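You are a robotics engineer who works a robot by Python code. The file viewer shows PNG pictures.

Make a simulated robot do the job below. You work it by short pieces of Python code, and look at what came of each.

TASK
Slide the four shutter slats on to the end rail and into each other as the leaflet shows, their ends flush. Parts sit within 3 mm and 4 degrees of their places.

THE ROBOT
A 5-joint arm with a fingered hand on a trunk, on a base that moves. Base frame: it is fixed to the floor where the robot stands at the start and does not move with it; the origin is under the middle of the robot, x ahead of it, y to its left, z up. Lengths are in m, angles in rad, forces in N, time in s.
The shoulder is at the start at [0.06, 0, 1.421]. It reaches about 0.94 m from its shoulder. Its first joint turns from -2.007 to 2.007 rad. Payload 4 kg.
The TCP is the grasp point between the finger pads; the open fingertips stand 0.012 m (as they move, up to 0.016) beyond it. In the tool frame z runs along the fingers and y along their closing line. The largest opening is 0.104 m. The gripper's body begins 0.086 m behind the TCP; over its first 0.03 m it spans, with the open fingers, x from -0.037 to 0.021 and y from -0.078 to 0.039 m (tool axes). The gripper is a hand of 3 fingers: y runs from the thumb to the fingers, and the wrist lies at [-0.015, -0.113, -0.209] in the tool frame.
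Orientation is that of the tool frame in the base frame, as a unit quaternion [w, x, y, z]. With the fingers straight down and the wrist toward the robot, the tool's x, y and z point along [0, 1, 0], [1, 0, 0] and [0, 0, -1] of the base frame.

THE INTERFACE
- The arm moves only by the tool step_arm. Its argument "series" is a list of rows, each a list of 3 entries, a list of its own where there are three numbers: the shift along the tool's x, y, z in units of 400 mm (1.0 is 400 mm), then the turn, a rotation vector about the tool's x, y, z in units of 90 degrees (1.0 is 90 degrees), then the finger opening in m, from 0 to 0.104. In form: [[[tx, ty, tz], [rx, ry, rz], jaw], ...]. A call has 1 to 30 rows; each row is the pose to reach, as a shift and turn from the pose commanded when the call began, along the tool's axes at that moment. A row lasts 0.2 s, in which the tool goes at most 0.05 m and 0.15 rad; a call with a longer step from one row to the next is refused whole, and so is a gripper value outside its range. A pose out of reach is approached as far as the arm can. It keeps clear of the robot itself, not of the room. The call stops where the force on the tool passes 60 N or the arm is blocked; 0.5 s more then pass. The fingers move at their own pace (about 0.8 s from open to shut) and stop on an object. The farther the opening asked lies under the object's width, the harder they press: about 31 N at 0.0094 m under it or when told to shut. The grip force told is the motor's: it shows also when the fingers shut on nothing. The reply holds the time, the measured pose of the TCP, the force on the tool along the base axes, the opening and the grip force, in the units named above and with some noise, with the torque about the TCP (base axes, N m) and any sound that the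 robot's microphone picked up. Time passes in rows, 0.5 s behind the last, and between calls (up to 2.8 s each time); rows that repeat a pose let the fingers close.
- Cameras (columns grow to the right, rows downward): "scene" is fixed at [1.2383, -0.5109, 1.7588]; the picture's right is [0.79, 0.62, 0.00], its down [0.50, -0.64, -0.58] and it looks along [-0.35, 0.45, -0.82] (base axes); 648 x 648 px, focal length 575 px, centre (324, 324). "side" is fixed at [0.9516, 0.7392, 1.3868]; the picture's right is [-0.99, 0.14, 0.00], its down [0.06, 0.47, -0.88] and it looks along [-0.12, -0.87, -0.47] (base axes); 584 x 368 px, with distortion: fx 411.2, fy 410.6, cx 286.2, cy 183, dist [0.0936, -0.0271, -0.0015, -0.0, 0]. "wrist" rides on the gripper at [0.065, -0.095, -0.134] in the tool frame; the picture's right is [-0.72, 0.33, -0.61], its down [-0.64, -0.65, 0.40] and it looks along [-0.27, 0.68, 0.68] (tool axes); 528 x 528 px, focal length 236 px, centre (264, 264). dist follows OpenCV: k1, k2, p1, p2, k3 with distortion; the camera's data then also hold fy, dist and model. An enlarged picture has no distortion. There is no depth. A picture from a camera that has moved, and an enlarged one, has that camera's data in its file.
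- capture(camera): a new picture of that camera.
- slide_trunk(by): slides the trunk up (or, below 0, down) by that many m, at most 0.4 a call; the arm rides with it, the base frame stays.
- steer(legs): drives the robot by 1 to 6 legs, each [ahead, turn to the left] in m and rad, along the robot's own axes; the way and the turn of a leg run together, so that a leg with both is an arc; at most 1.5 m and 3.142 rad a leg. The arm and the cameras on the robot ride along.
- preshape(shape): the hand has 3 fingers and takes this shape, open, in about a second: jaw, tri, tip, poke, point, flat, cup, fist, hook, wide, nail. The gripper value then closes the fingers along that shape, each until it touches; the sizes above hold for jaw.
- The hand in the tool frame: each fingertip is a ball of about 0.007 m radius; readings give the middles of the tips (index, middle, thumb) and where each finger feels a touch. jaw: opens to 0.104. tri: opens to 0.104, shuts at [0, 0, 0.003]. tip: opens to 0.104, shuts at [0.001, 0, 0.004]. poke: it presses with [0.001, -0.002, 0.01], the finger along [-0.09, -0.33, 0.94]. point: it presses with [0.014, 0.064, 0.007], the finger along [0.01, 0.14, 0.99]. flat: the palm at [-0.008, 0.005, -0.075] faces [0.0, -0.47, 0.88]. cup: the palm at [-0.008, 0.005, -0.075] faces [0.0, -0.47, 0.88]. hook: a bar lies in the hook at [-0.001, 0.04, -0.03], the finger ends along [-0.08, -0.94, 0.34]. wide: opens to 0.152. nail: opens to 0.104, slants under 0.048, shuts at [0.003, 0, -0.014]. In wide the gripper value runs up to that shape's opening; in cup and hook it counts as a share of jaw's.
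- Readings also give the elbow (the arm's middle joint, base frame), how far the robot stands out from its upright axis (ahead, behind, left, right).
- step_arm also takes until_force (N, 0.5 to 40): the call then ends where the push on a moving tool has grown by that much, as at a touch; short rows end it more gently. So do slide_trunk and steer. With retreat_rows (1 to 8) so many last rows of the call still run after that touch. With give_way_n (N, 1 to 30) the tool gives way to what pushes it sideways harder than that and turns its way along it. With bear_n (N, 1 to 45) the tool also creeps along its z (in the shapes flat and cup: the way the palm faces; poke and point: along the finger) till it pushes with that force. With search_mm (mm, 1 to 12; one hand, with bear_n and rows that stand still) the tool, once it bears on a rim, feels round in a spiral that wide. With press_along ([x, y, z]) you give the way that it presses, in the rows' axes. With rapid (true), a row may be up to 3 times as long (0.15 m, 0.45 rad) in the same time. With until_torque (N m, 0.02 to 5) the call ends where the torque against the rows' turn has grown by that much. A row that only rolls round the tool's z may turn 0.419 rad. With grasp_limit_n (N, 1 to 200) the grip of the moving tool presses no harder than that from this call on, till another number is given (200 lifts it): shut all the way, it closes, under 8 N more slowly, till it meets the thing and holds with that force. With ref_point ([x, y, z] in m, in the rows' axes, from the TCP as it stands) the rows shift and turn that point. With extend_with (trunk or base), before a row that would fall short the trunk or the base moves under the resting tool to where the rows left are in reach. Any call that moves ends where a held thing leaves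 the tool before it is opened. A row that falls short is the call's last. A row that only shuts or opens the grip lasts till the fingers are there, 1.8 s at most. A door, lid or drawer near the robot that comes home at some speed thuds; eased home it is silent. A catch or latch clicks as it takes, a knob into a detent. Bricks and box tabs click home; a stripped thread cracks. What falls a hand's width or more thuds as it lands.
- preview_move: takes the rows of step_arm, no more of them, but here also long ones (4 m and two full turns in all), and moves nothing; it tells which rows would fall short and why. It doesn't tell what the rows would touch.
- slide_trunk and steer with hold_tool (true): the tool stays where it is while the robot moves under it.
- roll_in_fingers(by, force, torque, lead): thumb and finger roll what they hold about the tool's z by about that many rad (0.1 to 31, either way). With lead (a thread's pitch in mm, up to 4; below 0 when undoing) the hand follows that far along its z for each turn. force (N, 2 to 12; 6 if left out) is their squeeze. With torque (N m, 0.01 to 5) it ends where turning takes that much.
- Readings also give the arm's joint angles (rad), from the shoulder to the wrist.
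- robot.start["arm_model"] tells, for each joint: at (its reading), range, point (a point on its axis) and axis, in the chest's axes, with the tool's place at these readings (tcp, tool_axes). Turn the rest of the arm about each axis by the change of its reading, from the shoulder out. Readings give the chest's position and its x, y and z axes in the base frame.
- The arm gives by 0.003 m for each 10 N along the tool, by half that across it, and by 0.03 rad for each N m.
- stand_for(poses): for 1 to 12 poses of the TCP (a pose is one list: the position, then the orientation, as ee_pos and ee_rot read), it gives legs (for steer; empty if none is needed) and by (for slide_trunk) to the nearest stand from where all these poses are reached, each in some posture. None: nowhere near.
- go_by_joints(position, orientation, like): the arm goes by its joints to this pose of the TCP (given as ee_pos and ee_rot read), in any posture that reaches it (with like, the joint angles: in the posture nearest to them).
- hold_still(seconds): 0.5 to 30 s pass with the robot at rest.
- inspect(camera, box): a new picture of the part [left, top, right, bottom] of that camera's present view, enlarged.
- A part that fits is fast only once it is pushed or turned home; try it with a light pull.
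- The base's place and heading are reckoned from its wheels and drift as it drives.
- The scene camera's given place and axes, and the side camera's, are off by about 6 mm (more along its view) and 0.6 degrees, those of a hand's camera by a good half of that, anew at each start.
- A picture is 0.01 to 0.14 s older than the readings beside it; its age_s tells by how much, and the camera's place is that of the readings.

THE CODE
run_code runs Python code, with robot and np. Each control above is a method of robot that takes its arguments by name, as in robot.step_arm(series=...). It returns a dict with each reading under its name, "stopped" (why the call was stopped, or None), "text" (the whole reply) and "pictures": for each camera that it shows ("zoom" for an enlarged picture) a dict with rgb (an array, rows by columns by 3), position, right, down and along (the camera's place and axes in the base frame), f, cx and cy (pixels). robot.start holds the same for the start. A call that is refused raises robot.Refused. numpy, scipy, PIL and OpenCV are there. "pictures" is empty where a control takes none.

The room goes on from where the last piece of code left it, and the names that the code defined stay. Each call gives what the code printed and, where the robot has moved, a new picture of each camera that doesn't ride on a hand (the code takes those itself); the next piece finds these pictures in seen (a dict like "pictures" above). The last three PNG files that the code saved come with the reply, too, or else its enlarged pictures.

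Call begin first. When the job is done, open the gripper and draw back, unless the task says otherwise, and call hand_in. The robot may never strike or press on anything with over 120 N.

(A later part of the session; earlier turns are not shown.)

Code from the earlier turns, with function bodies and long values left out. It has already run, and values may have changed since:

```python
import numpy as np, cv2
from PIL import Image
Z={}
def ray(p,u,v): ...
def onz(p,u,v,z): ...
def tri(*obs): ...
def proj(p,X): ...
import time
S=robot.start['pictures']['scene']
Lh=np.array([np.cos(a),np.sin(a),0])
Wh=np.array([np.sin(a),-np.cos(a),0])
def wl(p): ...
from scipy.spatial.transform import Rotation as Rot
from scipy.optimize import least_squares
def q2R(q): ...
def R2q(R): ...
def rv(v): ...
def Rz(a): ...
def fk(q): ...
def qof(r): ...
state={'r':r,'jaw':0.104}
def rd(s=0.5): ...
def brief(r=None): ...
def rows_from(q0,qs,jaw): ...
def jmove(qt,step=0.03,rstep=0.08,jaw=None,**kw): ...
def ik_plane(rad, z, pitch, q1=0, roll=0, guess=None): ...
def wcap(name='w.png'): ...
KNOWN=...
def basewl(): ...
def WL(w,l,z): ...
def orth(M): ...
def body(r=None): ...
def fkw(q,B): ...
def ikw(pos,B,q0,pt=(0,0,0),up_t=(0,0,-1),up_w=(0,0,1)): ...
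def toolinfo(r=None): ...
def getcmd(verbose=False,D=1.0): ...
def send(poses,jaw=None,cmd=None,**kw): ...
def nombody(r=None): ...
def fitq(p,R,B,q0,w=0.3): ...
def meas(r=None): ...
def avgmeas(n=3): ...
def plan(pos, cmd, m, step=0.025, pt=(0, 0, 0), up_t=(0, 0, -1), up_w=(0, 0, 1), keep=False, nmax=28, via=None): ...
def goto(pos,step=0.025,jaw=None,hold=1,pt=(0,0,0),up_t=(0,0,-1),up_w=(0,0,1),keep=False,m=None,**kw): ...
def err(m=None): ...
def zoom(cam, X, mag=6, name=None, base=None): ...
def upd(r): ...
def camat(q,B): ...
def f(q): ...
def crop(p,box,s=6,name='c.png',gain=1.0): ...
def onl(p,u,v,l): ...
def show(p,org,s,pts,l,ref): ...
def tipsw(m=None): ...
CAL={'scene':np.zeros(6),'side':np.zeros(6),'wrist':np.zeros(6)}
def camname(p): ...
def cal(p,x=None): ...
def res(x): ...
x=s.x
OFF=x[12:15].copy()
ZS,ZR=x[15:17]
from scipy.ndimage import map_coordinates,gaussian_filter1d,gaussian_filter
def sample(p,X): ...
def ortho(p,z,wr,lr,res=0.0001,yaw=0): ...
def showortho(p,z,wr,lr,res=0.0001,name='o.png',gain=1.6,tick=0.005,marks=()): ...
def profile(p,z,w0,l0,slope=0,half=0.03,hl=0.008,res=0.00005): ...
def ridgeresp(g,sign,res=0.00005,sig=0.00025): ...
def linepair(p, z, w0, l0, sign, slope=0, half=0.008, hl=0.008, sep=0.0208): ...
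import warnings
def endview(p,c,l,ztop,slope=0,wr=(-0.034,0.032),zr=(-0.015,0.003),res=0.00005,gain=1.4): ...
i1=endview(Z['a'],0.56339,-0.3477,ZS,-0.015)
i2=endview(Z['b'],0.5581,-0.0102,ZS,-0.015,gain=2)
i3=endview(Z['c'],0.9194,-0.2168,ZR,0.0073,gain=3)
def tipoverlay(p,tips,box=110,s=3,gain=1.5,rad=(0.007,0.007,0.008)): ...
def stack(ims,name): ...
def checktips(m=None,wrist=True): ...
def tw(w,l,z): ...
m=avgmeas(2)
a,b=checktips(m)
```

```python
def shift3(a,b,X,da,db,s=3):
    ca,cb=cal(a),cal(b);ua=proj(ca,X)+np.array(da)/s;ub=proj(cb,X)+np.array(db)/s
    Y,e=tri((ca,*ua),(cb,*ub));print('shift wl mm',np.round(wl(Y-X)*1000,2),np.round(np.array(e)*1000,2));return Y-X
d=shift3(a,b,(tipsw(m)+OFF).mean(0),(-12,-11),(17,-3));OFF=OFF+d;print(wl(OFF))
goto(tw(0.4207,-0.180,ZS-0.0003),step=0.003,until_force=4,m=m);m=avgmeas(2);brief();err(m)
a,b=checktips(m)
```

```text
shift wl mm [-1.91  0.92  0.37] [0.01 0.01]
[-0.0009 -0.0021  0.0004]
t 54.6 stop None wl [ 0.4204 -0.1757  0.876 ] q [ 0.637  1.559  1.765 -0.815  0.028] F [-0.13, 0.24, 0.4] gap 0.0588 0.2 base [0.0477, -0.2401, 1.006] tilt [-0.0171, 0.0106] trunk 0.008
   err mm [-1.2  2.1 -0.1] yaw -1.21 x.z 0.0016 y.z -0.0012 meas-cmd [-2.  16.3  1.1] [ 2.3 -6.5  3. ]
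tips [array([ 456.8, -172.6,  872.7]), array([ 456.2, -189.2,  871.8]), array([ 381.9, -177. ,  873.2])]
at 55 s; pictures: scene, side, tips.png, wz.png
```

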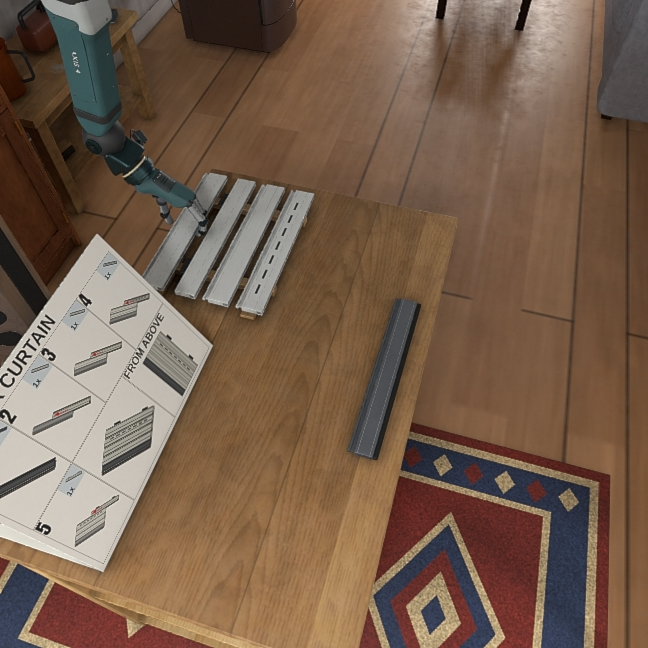

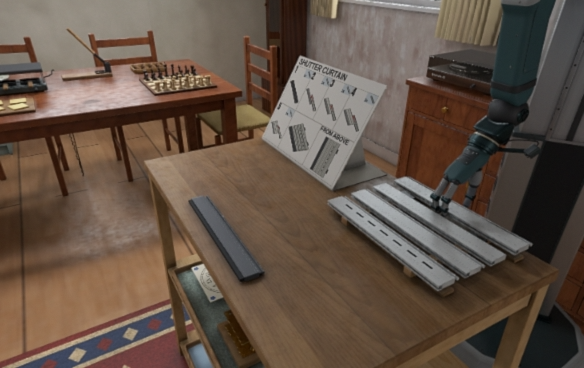

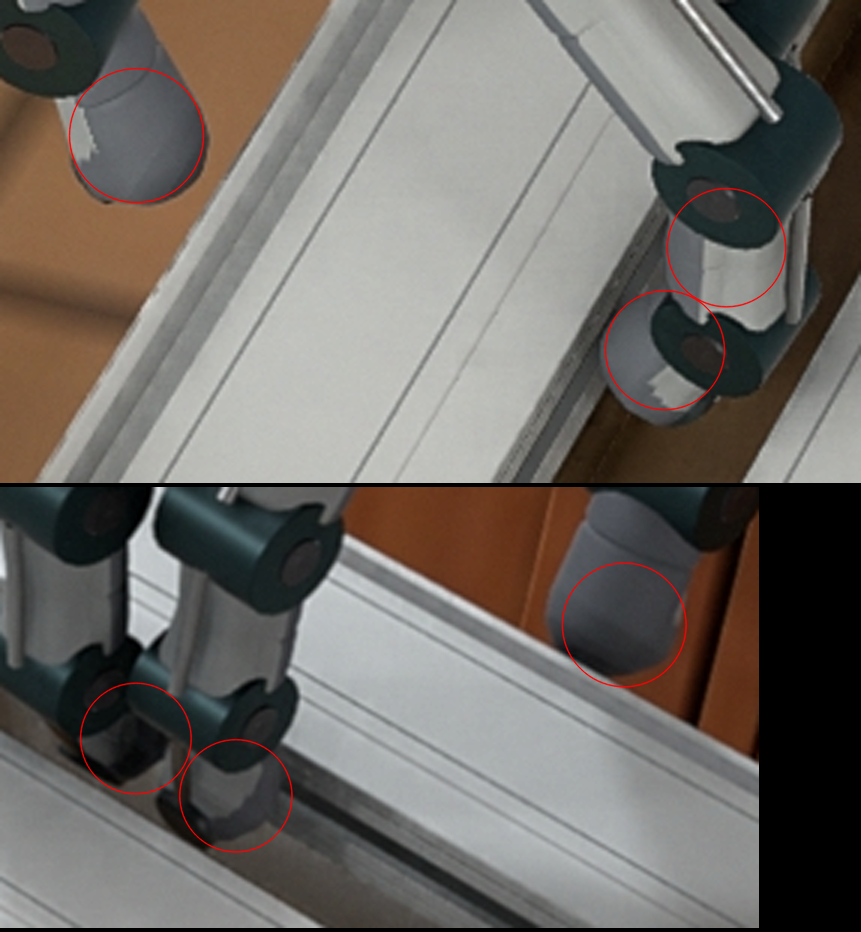

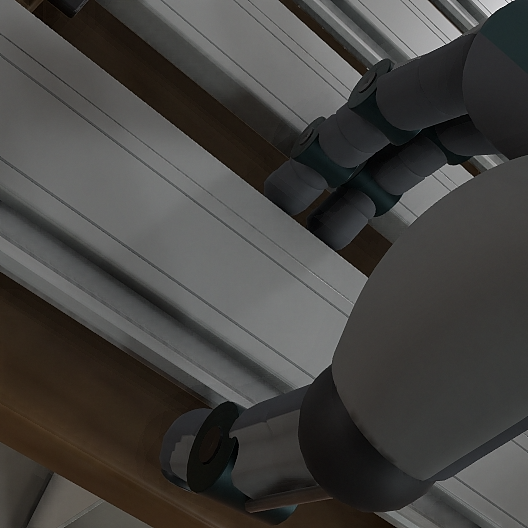

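```python
d=shift3(a,b,(tipsw(m)+OFF).mean(0),(1,6),(-14,-9));OFF=OFF+d*0.5;print(wl(OFF),wl(m[0]+OFF+d*0.5))
def grip(j,n=4,**kw):
    r=upd(robot.step_arm(series=[[[0,0,0],[0,0,0],j]]*n,**kw));state['jaw']=j;return r
r=grip(0.040,n=6,grasp_limit_n=12);print(r['text'])
m=avgmeas(1);a,b=checktips(m)
```

```text
shift wl mm [ 1.02 -1.53  0.81] [0. 0.]
[-0.0004 -0.0029  0.0008] [ 0.4206 -0.1794  0.8772]
  EXTRA {'touch': [[0.0059, 0.0244, 0.0031], [-0.0107, 0.0228, 0.0045], [0.0004, -0.0278, 0.006]]}
time_s: 56.1
ee_pos: [0.4552, -0.0138, 0.8802]
ee_rot: [-0.001, 0.575, 0.818, 0.0]
force: [0.8, -0.5, 5.4]
mean force: [0.26, -0.04, 1.98]
wrist_torque: [-0.04, 0.09, 0.03]
finger_gap: 0.0453
grasp_force: 12.2
shape: jaw
fingertips: [[0.0055, 0.0279, 0.0033], [-0.0116, 0.0297, 0.0048], [0.0006, -0.0319, 0.0028]]
touch: [[0.0059, 0.0244, 0.0031], [-0.0107, 0.0228, 0.0045], [0.0004, -0.0278, 0.006]]
joint angles: [0.637, 1.553, 0.0, 1.768, 0.0, -0.812, 0.028]
elbow: [0.3978, -0.0687, 1.4366]
joints allow a turn about the tool's z of: [0.0, 0.0]
trunk travel left (down, up): [-0.982, 0.008]
robot x, y, heading: [0.0477, -0.2401, 1.006]
stands out: [0.462, 0.286, 0.33, 0.326]
chest position: [0.0223, -0.2251, 1.4704]
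chest axes: [[0.5371, 0.8435, 0.0005], [-0.8433, 0.537, -0.0202], [-0.0173, 0.0105, 0.9998]]
  EXTRA {'touch': [[0.0058, 0.0234, 0.0036], [-0.0108, 0.0243, 0.0039], [-0.0003, -0.0282, 0.0054]]}
tips [array([ 447.6, -173.8,  877.6]), array([ 449., -191.,  876.]), array([ 387.7, -177.5,  878.3])]
at 57 s; pictures: scene, side, tips.png, wz.png
```

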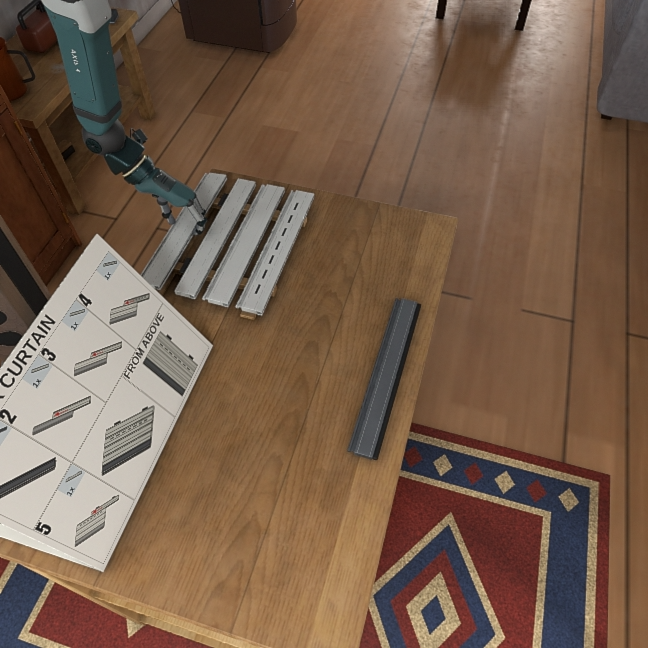

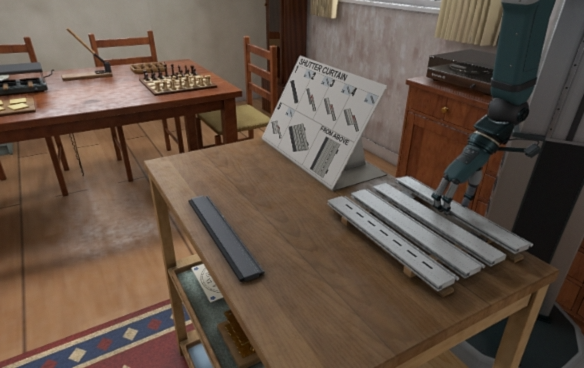

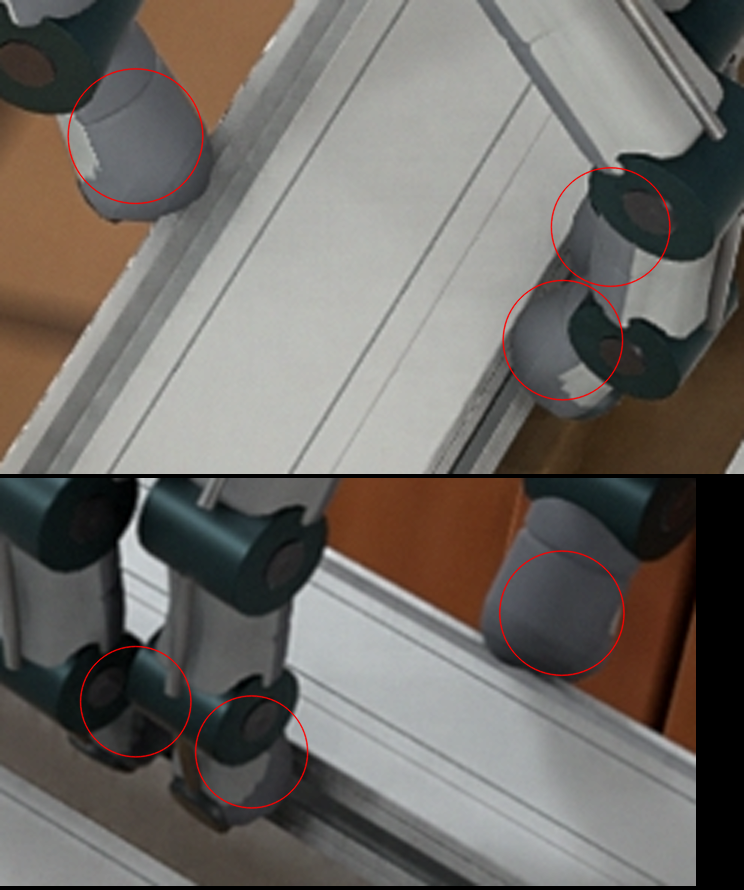

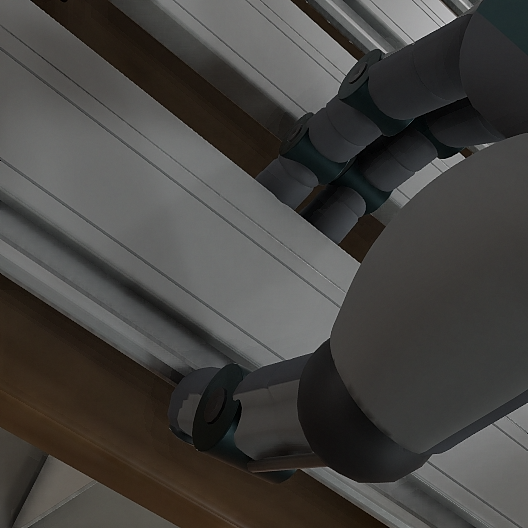

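```python
LEN=0.337;SEP=0.02125;TH=0.012
WLM=np.array([Wh,Lh,[0,0,1.]]).T
def sframe(x):
    # x = w,l,ztop of the body's top centre, yaw, pitch (+L end up), roll (+W side up)
    R=WLM@rv([0,0,x[3]])@rv([x[4],0,0])@rv([0,-x[5],0]);return WLM@np.array(x[:3]),R
def spt(x,a,s,h=0):
    o,R=sframe(x);return o+R@np.array([a,s,h])
def sx(o,R):
    M=WLM.T@R;e=Rot.from_matrix(M).as_euler('ZXY');return np.r_[WLM.T@o,e[0],e[1],-e[2]]
def inimg(p,X,mg=3):
    uv=proj(cal(p),X);h,w=p['rgb'].shape[:2];return np.all((uv[...,0]>mg)&(uv[...,0]<w-mg)&(uv[...,1]>mg)&(uv[...,1]<h-mg))
from scipy.ndimage import maximum_filter1d
def det_lines(p,x,s,sign,half):
    o,R=sframe(x);res=0.00005;a=np.arange(-half-0.0135,half+0.0135,res);ss=np.linspace(s-0.005,s+0.005,21)
    if not inimg(p,o+np.array([[-0.013,s-0.005,0],[0.013,s-0.005,0],[-0.013,s+0.005,0],[0.013,s+0.005,0]])@R.T): return None
    X=o+a[None,:,None]*R[:,0]+ss[:,None,None]*R[:,1]
    g=np.nanmean(sample(p,X).mean(-1),0);r=ridgeresp(g,sign);k=int(round(SEP/2/res))
    # a thin line has like brightness on both of its sides
    gs=gaussian_filter1d(np.nan_to_num(g,nan=np.nanmean(g)),4);asym=np.abs(np.roll(gs,20)-np.roll(gs,-20));r2=r-0.25*asym
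    rm=maximum_filter1d(r2,15);sc=np.minimum(rm[:-2*k],rm[2*k:]);c=a[k:-k];sc[np.abs(c)>half]=-5
    i=np.argmax(gaussian_filter1d(np.maximum(sc,-5),3))+k;out=[]
    for j in (i-k,i+k):
        lo=max(1,j-16);jj=lo+np.argmax(r[lo:j+17])
        if r2[jj]<1.5 or jj>=len(r)-1: return None
        d=0.5*(r[jj-1]-r[jj+1])/(r[jj-1]-2*r[jj]+r[jj+1]-1e-12);out.append(a[jj]+np.clip(d,-1,1)*res)
    if abs(out[1]-out[0]-SEP)>0.0015: return None
    return [proj(cal(p),o+R@np.array([q,s,0])) for q in out]
def det_end(p,x,e,half):
    o,R=sframe(x);pc=cal(p);vis=((pc['position']-o)@R[:,1]-e*LEN/2)*e>0
    h=-TH+0.0003 if vis else -0.0002;res=0.00005
    ss=e*LEN/2+np.arange(-half-0.002,half+0.002,res);a=np.linspace(-0.008,0.008,21)
    X=o+a[:,None,None]*R[:,0]+ss[None,:,None]*R[:,1]+h*R[:,2]
    if not inimg(p,X): return None
    g=np.nanmean(sample(p,X),0);ch=g[:,2]*1.5-g[:,0]*0.75   # grey part against brown wood
    d=-e*gaussian_filter1d(ch,5,order=1)*10;d[:30]=0;d[-30:]=0;j=np.argmax(d)
    if d[j]<4: return None
    return proj(pc,o+R@np.array([0,ss[j],h])),h
def pldist(pc,A,Bp,uv):
    a,b=proj(pc,A),proj(pc,Bp);t=(b-a)/np.linalg.norm(b-a);return (uv-a)@np.array([-t[1],t[0]])
def fitslat(pics,x0,sign=-1,fix=(),halves=(0.008,0.003,0.0012),verbose=True,ends=(-1,1),skip=None):
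    x=np.array(x0,float);free=[i for i in range(6) if i not in fix]
    for half in halves:
        obs=[]
        for p in pics:
            pc=cal(p)
            for s_ in np.linspace(-0.161,0.161,24):
                if skip and skip(p,s_): continue
                d=det_lines(p,x,s_,sign,half)
                if d is not None: obs+=[(pc,'l',-SEP/2,s_,d[0]),(pc,'l',SEP/2,s_,d[1])]
            for e in ends:
                d=det_end(p,x,e,max(half,0.002))
                if d is not None: obs.append((pc,'e',e,d[1],d[0]))
        xs=x.copy()
        def f(y):
            z=xs.copy();z[free]=y;o,R=sframe(z);out=[]
            for pc,k,a,b,uv in obs:
                if k=='l': out.append(pldist(pc,o+R@[a,b-0.01,0],o+R@[a,b+0.01,0],uv))
                else: out.append(pldist(pc,o+R@[-0.01,a*LEN/2,b],o+R@[0.01,a*LEN/2,b],uv))
            return np.r_[out,((z-xs)/[0.02,0.02,0.02,0.1,0.1,0.1])[free]]
        s=least_squares(f,x[free],loss='cauchy',f_scale=1.0 if half>0.002 else 0.6,x_scale=1e-3);x[free]=s.x
    if verbose:
        r=s.fun[:len(obs)];n={}
        for (pc,k,a,b,uv),e in zip(obs,r):
            key=camname(pc)+(' lines' if k=='l' else ' end%+d'%a);n.setdefault(key,[]).append(e)
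        print('  fit',{k:(len(v),round(float(np.median(np.abs(v))),2)) for k,v in n.items()})
        sprint(x)
    return x
def sprint(x):
    print('  centre',np.round(x[:3]*1000,2),'yaw/pitch/roll deg',np.round(np.degrees(x[3:]),2),'| -L end',np.round(wl(spt(x,0,-LEN/2))*1000,2),'+L end',np.round(wl(spt(x,0,LEN/2))*1000,2))
def shots(x,ss=(-0.13,0.13),cams=('scene','side'),mag=6):
    return [zoom(c,spt(x,0,s),mag=mag) for c in cams for s in ss]
def view(pics,name='v.png',xs=(),gain=1.3):
    ims=[]
    for p in pics:
        im=np.clip(p['rgb']*gain,0,255).astype(np.uint8).copy()
        for x in xs:
            for a in (-SEP/2,SEP/2):
                for s_ in (-LEN/2,LEN/2):
                    u,v=proj(cal(p),spt(x,a,s_));cv2.circle(im,(int((u-.5)*16),int((v-.5)*16)),32,(255,0,0),1,cv2.LINE_AA,4)
        ims.append(im)
    rows=[np.hstack([np.pad(i,((0,max(j.shape[0] for j in ims[k:k+2])-i.shape[0]),(0,0),(0,0))) for i in ims[k:k+2]]) for k in range(0,len(ims),2)]
    stack(rows,name)
t0=time.time()
RAIL0=fitslat([Z['e'],Z['f'],Z['c'],Z['h']],[0.9183,-0.3855,ZR,-0.0073,0,0],sign=+1)
XS={}
for k,w0 in (('slot',0.6303),('p2',0.5608),('tab',0.4913)):
    XS[k]=fitslat([Z['a'],Z['d'],Z['b'],Z['g']],[w0,-0.179,ZS,0.015,0,0])
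x1=np.array([0.420,-0.181,ZS,0.0,0,0]);pics=shots(x1);x1=fitslat(pics,x1);view(pics,xs=[x1]);print(time.time()-t0)
```

```text
fit {'wrist lines': (90, 0.04), 'wrist end+1': (2, 0.43), 'wrist end-1': (2, 0.1)}
  centre [ 918.35 -385.73  853.56] yaw/pitch/roll deg [-0.41  0.03  0.06] | -L end [ 917.15 -554.22  853.48] +L end [ 919.55 -217.23  853.65]
  fit {'wrist lines': (72, 0.03), 'wrist end-1': (2, 0.51), 'wrist end+1': (2, 0.54)}
  centre [ 630.57 -178.15  877.22] yaw/pitch/roll deg [ 0.86 -0.02  0.09] | -L end [ 633.1  -346.63  877.27] +L end [628.03  -9.67 877.16]
  fit {'wrist lines': (86, 0.03), 'wrist end-1': (2, 0.5), 'wrist end+1': (2, 0.39)}
  centre [ 561.04 -179.15  877.09] yaw/pitch/roll deg [ 0.87 -0.03  0.08] | -L end [ 563.6  -347.63  877.17] +L end [558.48 -10.67 877.01]
  fit {'wrist lines': (64, 0.03), 'wrist end-1': (2, 0.37), 'wrist end+1': (2, 0.28)}
  centre [ 491.5  -180.19  876.94] yaw/pitch/roll deg [ 0.88 -0.03  0.07] | -L end [ 494.07 -348.67  877.03] +L end [488.92 -11.71 876.85]
  fit {'wrist lines': (78, 0.03), 'wrist end+1': (2, 0.14), 'wrist end-1': (1, 0.37)}
  centre [ 418.7  -181.27  877.96] yaw/pitch/roll deg [ 0.18 -0.07  4.53] | -L end [ 419.23 -349.77  878.15] +L end [418.18 -12.77 877.76]
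14.542798519134521
at 57 s; pictures: v.png
```

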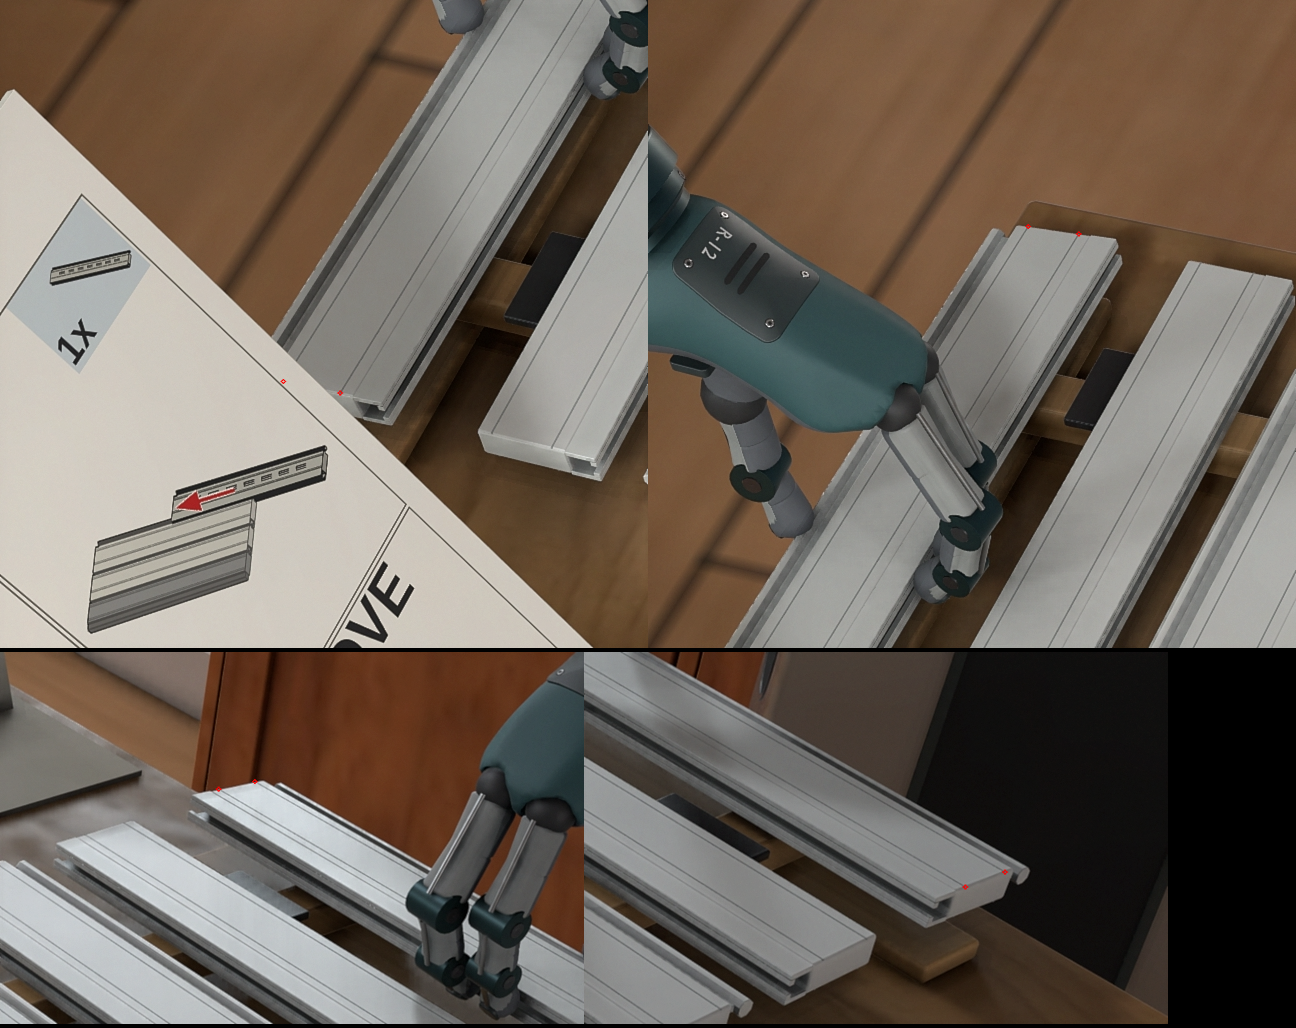

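```python
_cal=cal
def cal(p,x=None):
    if p.get('caled'): return p
    n=camname(p);q=_cal(p,x);q['name']=n;return q
_camname=camname
def camname(p): return p['name'] if 'name' in p else _camname(p)
KNOWN.add('touch')
def rel(dw=0,dl=0,dz=0,rot=None,pt=(0,0,0),step=0.01,hold=1,jaw=None,**kw):
    # shift of the tool point pt, mm along W, L, z, from the commanded pose; rot = tilt (rad about W, about L)
    cmd=getcmd();pc,Rc=cmd;pt=np.array(pt,float);up_t=Rc.T@np.array([0,0,1.])
    up_w=np.array([0,0,1.]) if rot is None else rv(rot[0]*Wh+rot[1]*Lh)@np.array([0,0,1.])
    poses=plan(pc+Rc@pt+WL(dw,dl,dz)/1000,cmd,cmd,step,pt,up_t,up_w,False,29-hold)
    return send(poses+[poses[-1]]*hold,jaw,cmd,**kw)
def tinfo():
    r=state['r'];print('  tips',np.round(np.array(r['fingertips'])*1000,1).tolist(),'touch',[None if t is None else np.round(np.array(t)*1000,1).tolist() for t in r.get('touch',[])] if not isinstance(r.get('touch'),str) else r['touch'])
grip(0.060,n=4);rd();brief()
rel(0,0,-3,step=0.002,until_force=4);m=avgmeas(2);brief()
a,b=checktips(m,wrist=False)
grip(0.040,n=8,grasp_limit_n=8);brief();tinfo();rd();brief();tinfo()
pics=shots(x1);x1[5]=0;x1=fitslat(pics,x1)
```

```text
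t 59.3 stop None wl [ 0.4202 -0.1774  0.8781] q [ 0.637  1.55   1.772 -0.813  0.028] F [0.16, 0.03, -0.27] gap 0.0603 0.1 base [0.0477, -0.2401, 1.006] tilt [-0.0171, 0.0106] trunk 0.008
t 61.1 stop None wl [ 0.4217 -0.1771  0.8745] q [ 0.639  1.567  1.752 -0.81   0.028] F [-0.3, 0.07, 0.19] gap 0.0603 0.0 base [0.0477, -0.2401, 1.006] tilt [-0.0172, 0.0106] trunk 0.008
tips [array([ 457.6, -175. ,  871.3]), array([ 457.7, -191.8,  871.4]), array([ 383.3, -178.9,  871.8])]
t 63.3 stop None wl [ 0.4218 -0.177   0.8744] q [ 0.639  1.567  1.751 -0.81   0.028] F [-0.03, -0.04, 0.12] gap 0.049 8.2 base [0.0477, -0.2401, 1.006] tilt [-0.0171, 0.0106] trunk 0.008
  tips [[6.1, 32.3, 3.1], [-11.0, 31.9, 3.6], [0.3, -32.3, 2.6]] touch [[6.4, 26.9, 4.2], [-10.5, 28.3, 4.4], [-0.5, -26.8, 2.6]]
t 63.9 stop None wl [ 0.4218 -0.177   0.8744] q [ 0.639  1.567  1.751 -0.81   0.028] F [0.31, 0.05, 0.07] gap 0.049 8.1 base [0.0477, -0.2401, 1.006] tilt [-0.0171, 0.0106] trunk 0.008
  tips [[6.1, 32.3, 3.1], [-11.0, 31.9, 3.6], [0.3, -32.3, 2.6]] touch [[5.7, 27.1, 4.5], [-10.7, 27.6, 4.3], [0.0, -27.7, 3.2]]
  fit {'scene lines': (48, 0.02), 'scene end+1': (1, 0.08), 'side lines': (36, 0.05), 'side end-1': (1, 0.2), 'side end+1': (1, 0.16)}
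  centre [ 423.63 -181.18  876.8 ] yaw/pitch/roll deg [-0.32 -0.06  0.07] | -L end [ 422.68 -349.67  876.98] +L end [424.58 -12.68 876.62]
at 64 s; pictures: scene, side, tips.png
```

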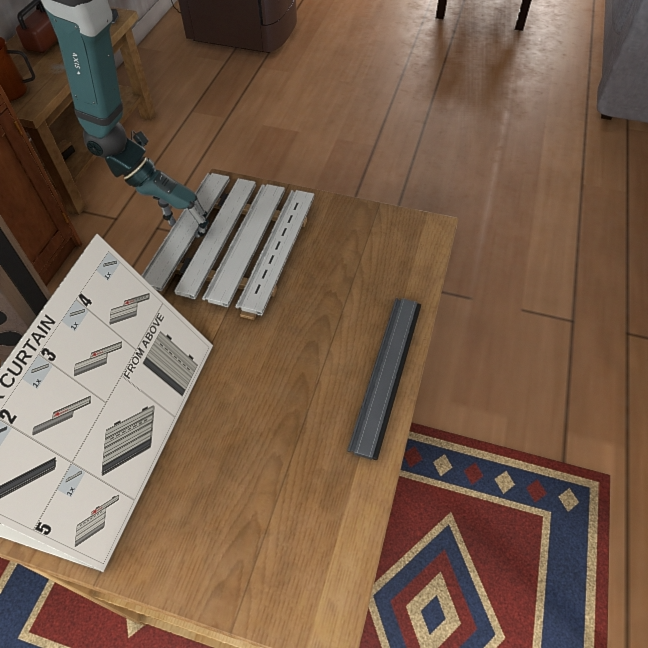

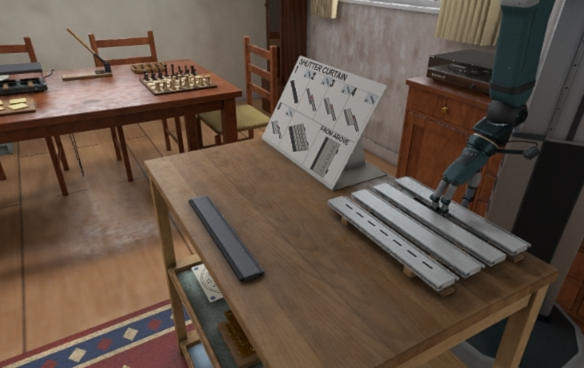

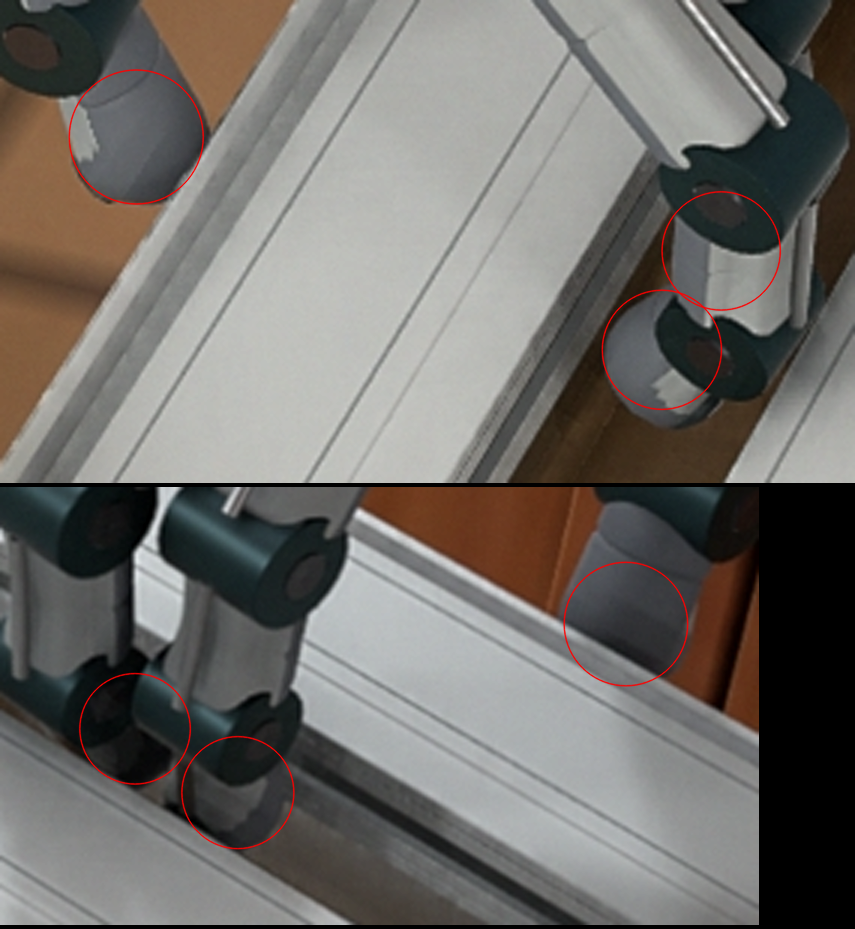

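```python
def inhand(x,m=None):
    p,R=m or meas();o,Rs=sframe(x);state['ih']=(R.T@(o-p-OFF),R.T@Rs);print('  in hand',np.round(state['ih'][0]*1000,1),np.round(np.degrees(Rot.from_matrix(np.array([[0,1,0],[1,0,0],[0,0,-1.]]).T@state['ih'][1]).as_rotvec()),2))
def guess(m=None):
    p,R=m or meas();return sx(p+OFF+R@state['ih'][0],R@state['ih'][1])
inhand(x1)
rel(0,0,45,step=0.006);rd(1.0);brief();tinfo()
g=guess();sprint(g);pics=shots(g);x1=fitslat(pics,g);inhand(x1)
```

```text
in hand [-1.2  2.3 -1.6] [ 0.   -0.16  0.89]
t 66.8 stop None wl [ 0.4226 -0.175   0.9176] q [ 0.639  1.438  1.883 -0.813  0.028] F [0.11, -0.06, -0.61] gap 0.0492 8.8 base [0.0477, -0.2401, 1.006] tilt [-0.0171, 0.0106] trunk 0.008
  tips [[6.1, 32.3, 3.1], [-11.0, 31.9, 3.6], [0.3, -32.3, 2.6]] touch [[6.0, 26.4, 4.1], [-11.2, 28.3, 3.7], [0.1, -26.8, 3.1]]
  centre [ 424.42 -179.12  920.  ] yaw/pitch/roll deg [-0.32 -0.06  0.07] | -L end [ 423.47 -347.62  920.18] +L end [425.37 -10.63 919.82]
  fit {'scene lines': (46, 0.02), 'scene end-1': (1, 0.27), 'scene end+1': (1, 0.17), 'side lines': (34, 0.02), 'side end-1': (1, 0.35), 'side end+1': (1, 0.25)}
  centre [ 423.73 -180.32  920.52] yaw/pitch/roll deg [-0.39  0.26  0.21] | -L end [ 422.58 -348.82  919.75] +L end [424.88 -11.83 921.29]
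  in hand [-2.5  1.6 -2.1] [ 0.33 -0.3   0.82]
at 67 s; pictures: scene, side, 223_zoom.png, 224_zoom.png, 225_zoom.png
```

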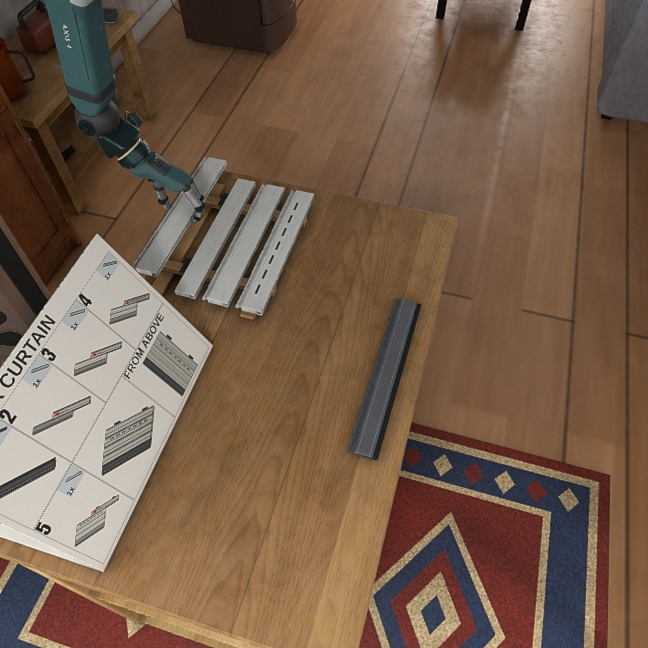

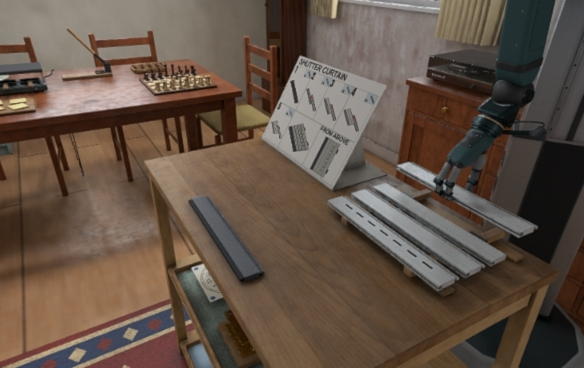

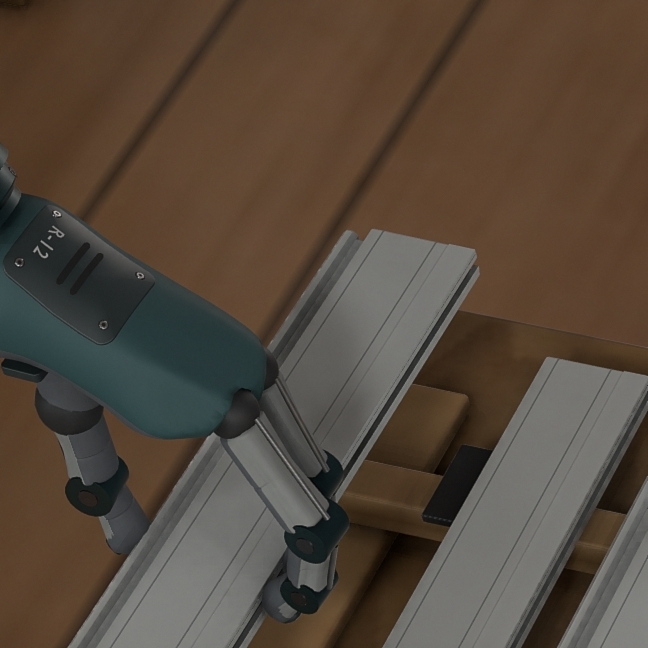

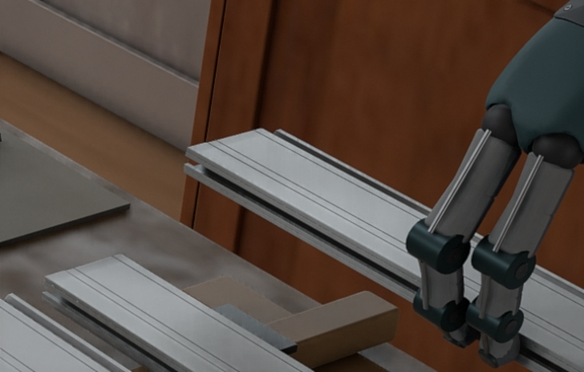

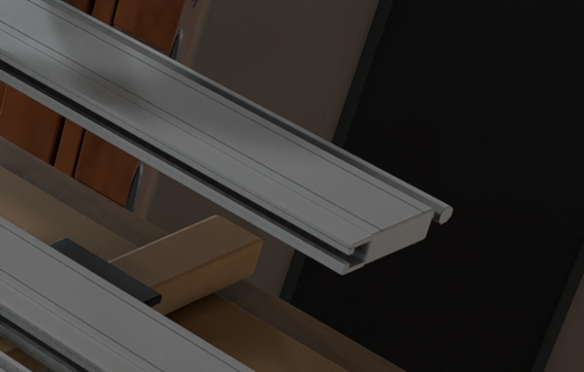

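```python
rel(0,0,150,step=0.015);upd(robot.slide_trunk(by=-0.135));brief()
rel(0,0,135,step=0.015);upd(robot.slide_trunk(by=-0.135));rd();brief();tinfo()
print(basewl())
upd(robot.steer(legs=[[0,np.radians(40.3)-basewl()[2]]]));brief();print(basewl())
upd(robot.steer(legs=[[0.12,0]]));rd(1);brief();print(basewl());tinfo()
g=guess();sprint(g);pics=shots(g);x1=fitslat(pics,g,halves=(0.014,0.004,0.0012));inhand(x1);view(pics,xs=[x1])
```

```text
t 71.3 stop None wl [ 0.4213 -0.1745  0.9324] q [ 0.637  0.981  2.232 -0.707  0.03 ] F [-0.4, 0.5, -1.5] gap 0.0494 8.1 base [0.0477, -0.2401, 1.006] tilt [-0.017, 0.0106] trunk 0.143
t 76.4 stop None wl [ 0.4203 -0.1756  0.9332] q [ 0.639  0.522  2.403 -0.419  0.028] F [-0.22, 0.08, -0.36] gap 0.0494 7.8 base [0.0477, -0.2401, 1.006] tilt [-0.0171, 0.0106] trunk 0.278
  tips [[6.1, 32.3, 3.1], [-11.0, 31.9, 3.6], [0.0, -33.0, 2.7]] touch [[5.3, 27.6, 3.0], [-10.3, 27.1, 3.9], [-0.2, -27.6, 3.4]]
(np.float64(-0.041512358341910076), np.float64(-0.24124681159528896), np.float64(0.6394808570811907))
t 77.2 stop None wl [ 0.4147 -0.1453  0.933 ] q [ 0.639  0.522  2.405 -0.419  0.028] F [0.0, 0.7, -0.6] gap 0.0494 8.4 base [0.0495, -0.2388, 1.07] tilt [-0.0181, 0.0096] trunk 0.278
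(np.float64(-0.03936603523980622), np.float64(-0.24067821935002415), np.float64(0.7034808570811908))
t 80.1 stop None wl [ 0.506  -0.069   0.9326] q [ 0.637  0.524  2.403 -0.419  0.028] F [-0.02, 0.2, -0.69] gap 0.0493 8.7 base [0.1068, -0.1366, 1.071] tilt [-0.0181, 0.01] trunk 0.278
(np.float64(0.05075332764201313), np.float64(-0.16580078327095582), np.float64(0.7044808570811907))
  tips [[6.2, 30.4, 4.0], [-11.3, 32.5, 4.1], [0.1, -32.9, 2.2]] touch [[6.0, 27.1, 4.6], [-10.8, 26.4, 4.3], [0.1, -27.3, 2.6]]
  centre [507.29 -74.27 935.52] yaw/pitch/roll deg [3.33 0.32 0.31] | -L end [ 517.08 -242.49  934.56] +L end [497.51  93.94 936.47]
  fit {'scene lines': (46, 0.03), 'scene end-1': (1, 1.56), 'scene end+1': (1, 0.4), 'side lines': (34, 0.05), 'side end-1': (1, 0.53), 'side end+1': (1, 0.14)}
  centre [509.1  -75.2  935.12] yaw/pitch/roll deg [ 2.98 -0.11 -0.07] | -L end [ 517.86 -243.47  935.45] +L end [500.35  93.08 934.79]
  in hand [-3.5  3.4 -1.7] [-0.11  0.06  0.47]
at 80 s; pictures: scene, side, v.png
```

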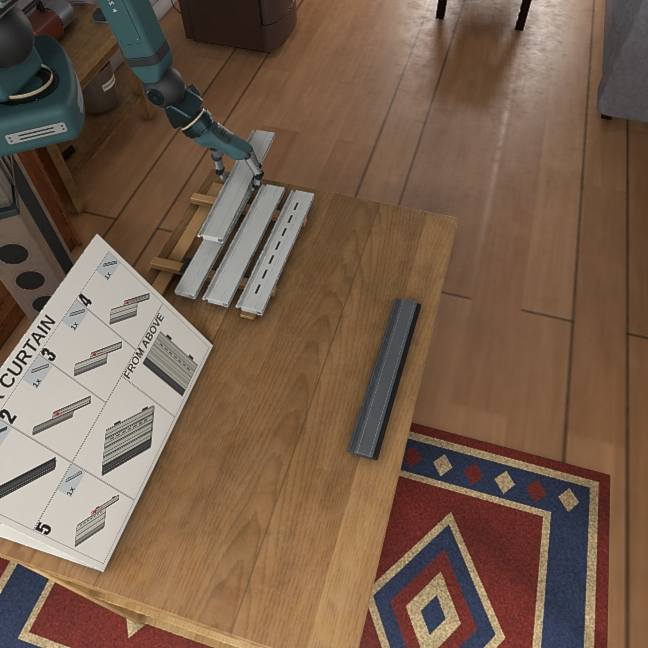

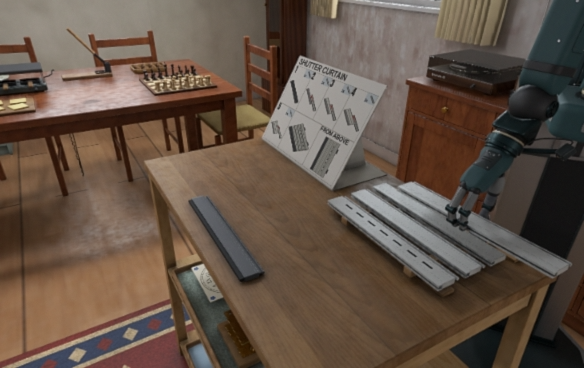

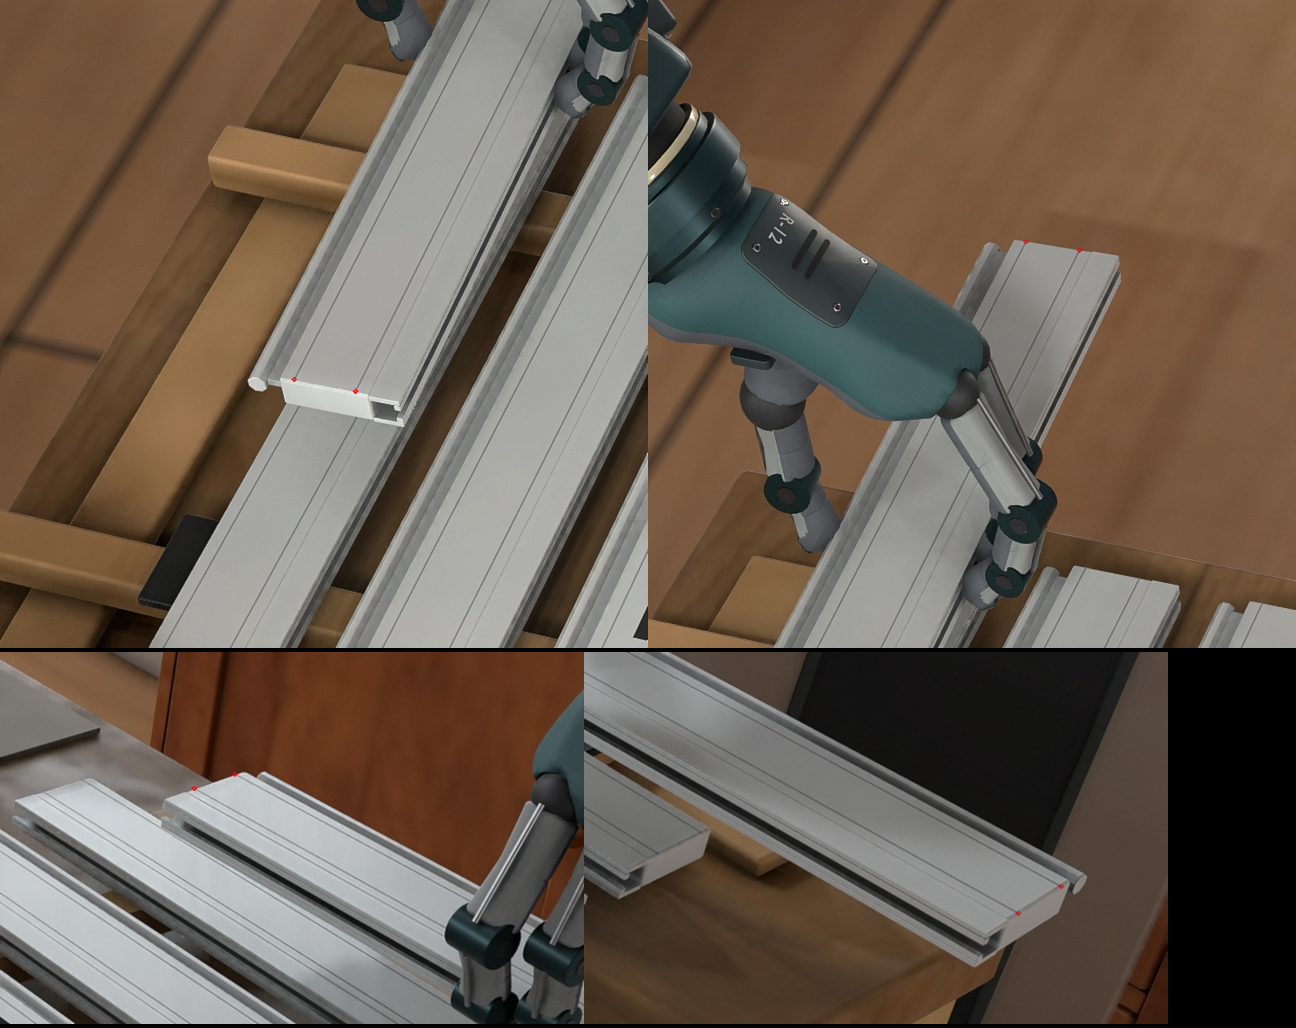

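```python
PITCH=0.04455
def target(ref,e):
    # pose of the next slat, e metres into the joint with ref
    o,R=sframe(ref);return sx(o+R@np.array([-PITCH,LEN-e,0]),R)
def predyaw(xt,d=0,turn=0):
    B=body();h=state['r']['robot x, y, heading'][2];c=np.r_[state['r']['robot x, y, heading'][:2],0]
    B=(Rz(turn)@B[0],c+Rz(turn)@(B[1]-c)+d*np.array([np.cos(h+turn),np.sin(h+turn),0]))
    ip,iR=state['ih'];q=ikw(sframe(xt)[0]-OFF,B,np.array([0.7,1.3,0.8,0.4,0]),ip,iR[:,2],(0,0,1))
    p,R=fkw(q,B);return sx(p,R@iR)[3]-xt[3],q
for d in (0,0.02,0.03,0.04,0.05):
    print(d,[np.round(np.degrees(predyaw(target(RAIL0,e),d)[0]),2) for e in (0,0.02,0.035,0.05)],predyaw(target(RAIL0,0.035),d)[1])
w=wcap();z=robot.inspect(camera='side',box=[420,265,584,368])['pictures']['zoom'];Image.fromarray(np.clip(z['rgb']*2.0,0,255).astype(np.uint8)).save('z.png')
```

```text
0 [np.float64(3.48), np.float64(2.06), np.float64(1.0), np.float64(-0.06)] [0.6756 1.5838 0.4001 0.5239 0.03  ]
0.02 [np.float64(2.62), np.float64(1.18), np.float64(0.09), np.float64(-0.99)] [0.6917 1.4492 0.673  0.3859 0.0297]
0.03 [np.float64(2.18), np.float64(0.72), np.float64(-0.38), np.float64(-1.47)] [0.7    1.4072 0.76   0.3409 0.0295]
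0.04 [np.float64(1.73), np.float64(0.25), np.float64(-0.85), np.float64(-1.96)] [0.7085 1.3715 0.8347 0.302  0.0293]
0.05 [np.float64(1.27), np.float64(-0.22), np.float64(-1.34), np.float64(-2.46)] [0.7171 1.3401 0.9011 0.2672 0.0291]
at 80 s; pictures: w.png, z.png
```

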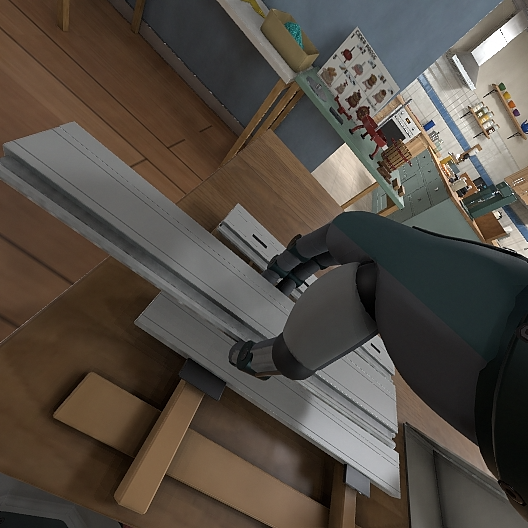

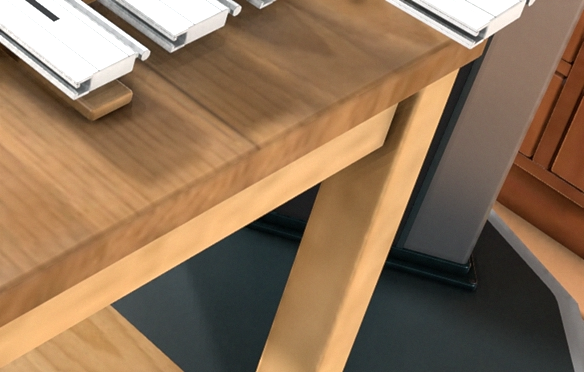

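```python
upd(robot.steer(legs=[[0.025,0]]));rd(1);brief();print(basewl())
def lead(x): return spt(x,0.01985,-LEN/2,-0.006)      # middle of the channel's mouth
def servo(x,P_,pitch=0.0,roll=0.0,gain=1.0,step=0.01,tilt=True,**kw):
    # x: the slat as seen; bring the channel's mouth to P_, with the given pitch and roll
    cmd=getcmd();pc,Rc=cmd;ip,iR=state['ih'];pt=ip+iR@np.array([0.01985,-LEN/2,-0.006])
    o,R=sframe(x);xw=x.copy();xw[4]=pitch;xw[5]=roll;nw=sframe(xw)[1][:,2]
    up_t=iR[:,2];u=Rc@up_t+((nw-R[:,2]) if tilt else 0);u/=np.linalg.norm(u)
    poses=plan(pc+Rc@pt+gain*(P_-lead(x)),cmd,cmd,step,pt,up_t,u,False,28)
    return send(poses+[poses[-1]],None,cmd,**kw)
def beadpt(ref,e,dz=0): return spt(ref,-0.0247,LEN/2-e,-0.006+dz)
def joint(x,ref):
    o,R=sframe(ref);d=R.T@(lead(x)-beadpt(ref,0))*1000;e=-d[1]
    print('  mouth: side %+.2f  up %+.2f  in %.2f mm; yaw %+.2f pitch %+.2f roll %+.2f deg'%(d[0],d[2],e,*np.degrees(x[3:]-ref[3:])),end='')
    if e>0:
        o2,R2=sframe(x);c=R2.T@(beadpt(ref,0)-lead(x))*1000;print(' | at ref end: side %+.2f up %+.2f'%(-c[0],-c[2]),end='')
    print();return d
def look(g=None,halves=(0.008,0.003,0.0012),v=False):
    g=guess() if g is None else g;pics=shots(g);x=fitslat(pics,g,halves=halves);inhand(x);state['pics']=pics
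    if v: view(pics,xs=[x])
    return x
g=guess();P_=beadpt(RAIL0,-0.015,0.08)
servo(g,P_,step=0.018);rd();brief();tinfo()
g=guess();servo(g,beadpt(RAIL0,-0.015,0.015),step=0.008);rd(1);brief();tinfo()
x1=look(v=True,halves=(0.012,0.003,0.0012));joint(x1,RAIL0)
```

```text
t 82.5 stop None wl [ 0.5236 -0.0525  0.9329] q [ 0.637  0.524  2.403 -0.419  0.028] F [-0.07, 0.3, -0.7] gap 0.049 7.8 base [0.1161, -0.1149, 1.068] tilt [-0.018, 0.0099] trunk 0.278
(np.float64(0.06721221011357012), np.float64(-0.14887490994673785), np.float64(0.7014808570811908))
t 87.4 stop None wl [ 0.8621 -0.0334  0.9311] q [0.641 1.206 0.918 0.384 0.026] F [0.15, 0.37, -0.45] gap 0.0491 7.6 base [0.1161, -0.1149, 1.068] tilt [-0.0179, 0.01] trunk 0.278
  tips [[6.2, 30.4, 4.0], [-11.0, 32.2, 3.9], [-0.3, -34.1, 2.5]] touch [[5.9, 26.9, 4.6], [-11.3, 27.2, 4.6], [0.5, -26.2, 2.4]]
t 90.5 stop None wl [ 0.8629 -0.0306  0.8661] q [0.634 1.347 0.834 0.321 0.035] F [-0.22, 0.09, -0.85] gap 0.0491 7.9 base [0.1161, -0.1149, 1.068] tilt [-0.0179, 0.01] trunk 0.278
  tips [[6.2, 30.4, 4.0], [-11.0, 32.2, 3.9], [-0.3, -34.1, 2.5]] touch [[6.4, 26.8, 3.6], [-11.0, 26.9, 3.8], [-0.2, -26.4, 3.3]]
  fit {'scene lines': (44, 0.02), 'scene end-1': (1, 0.02), 'scene end+1': (1, 0.75), 'side lines': (20, 0.03), 'side end-1': (1, 1.37)}
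  centre [863.53 -43.33 869.68] yaw/pitch/roll deg [3.04 0.51 0.59] | -L end [ 872.46 -211.59  868.18] +L end [854.6  124.93 871.18]
  in hand [-9.9  0.7 -2.8] [ 0.33 -0.3   0.78]
  mouth: side -2.55  up +14.77  in -6.56 mm; yaw +3.45 pitch +0.48 roll +0.53 deg
at 91 s; pictures: scene, side, v.png
```

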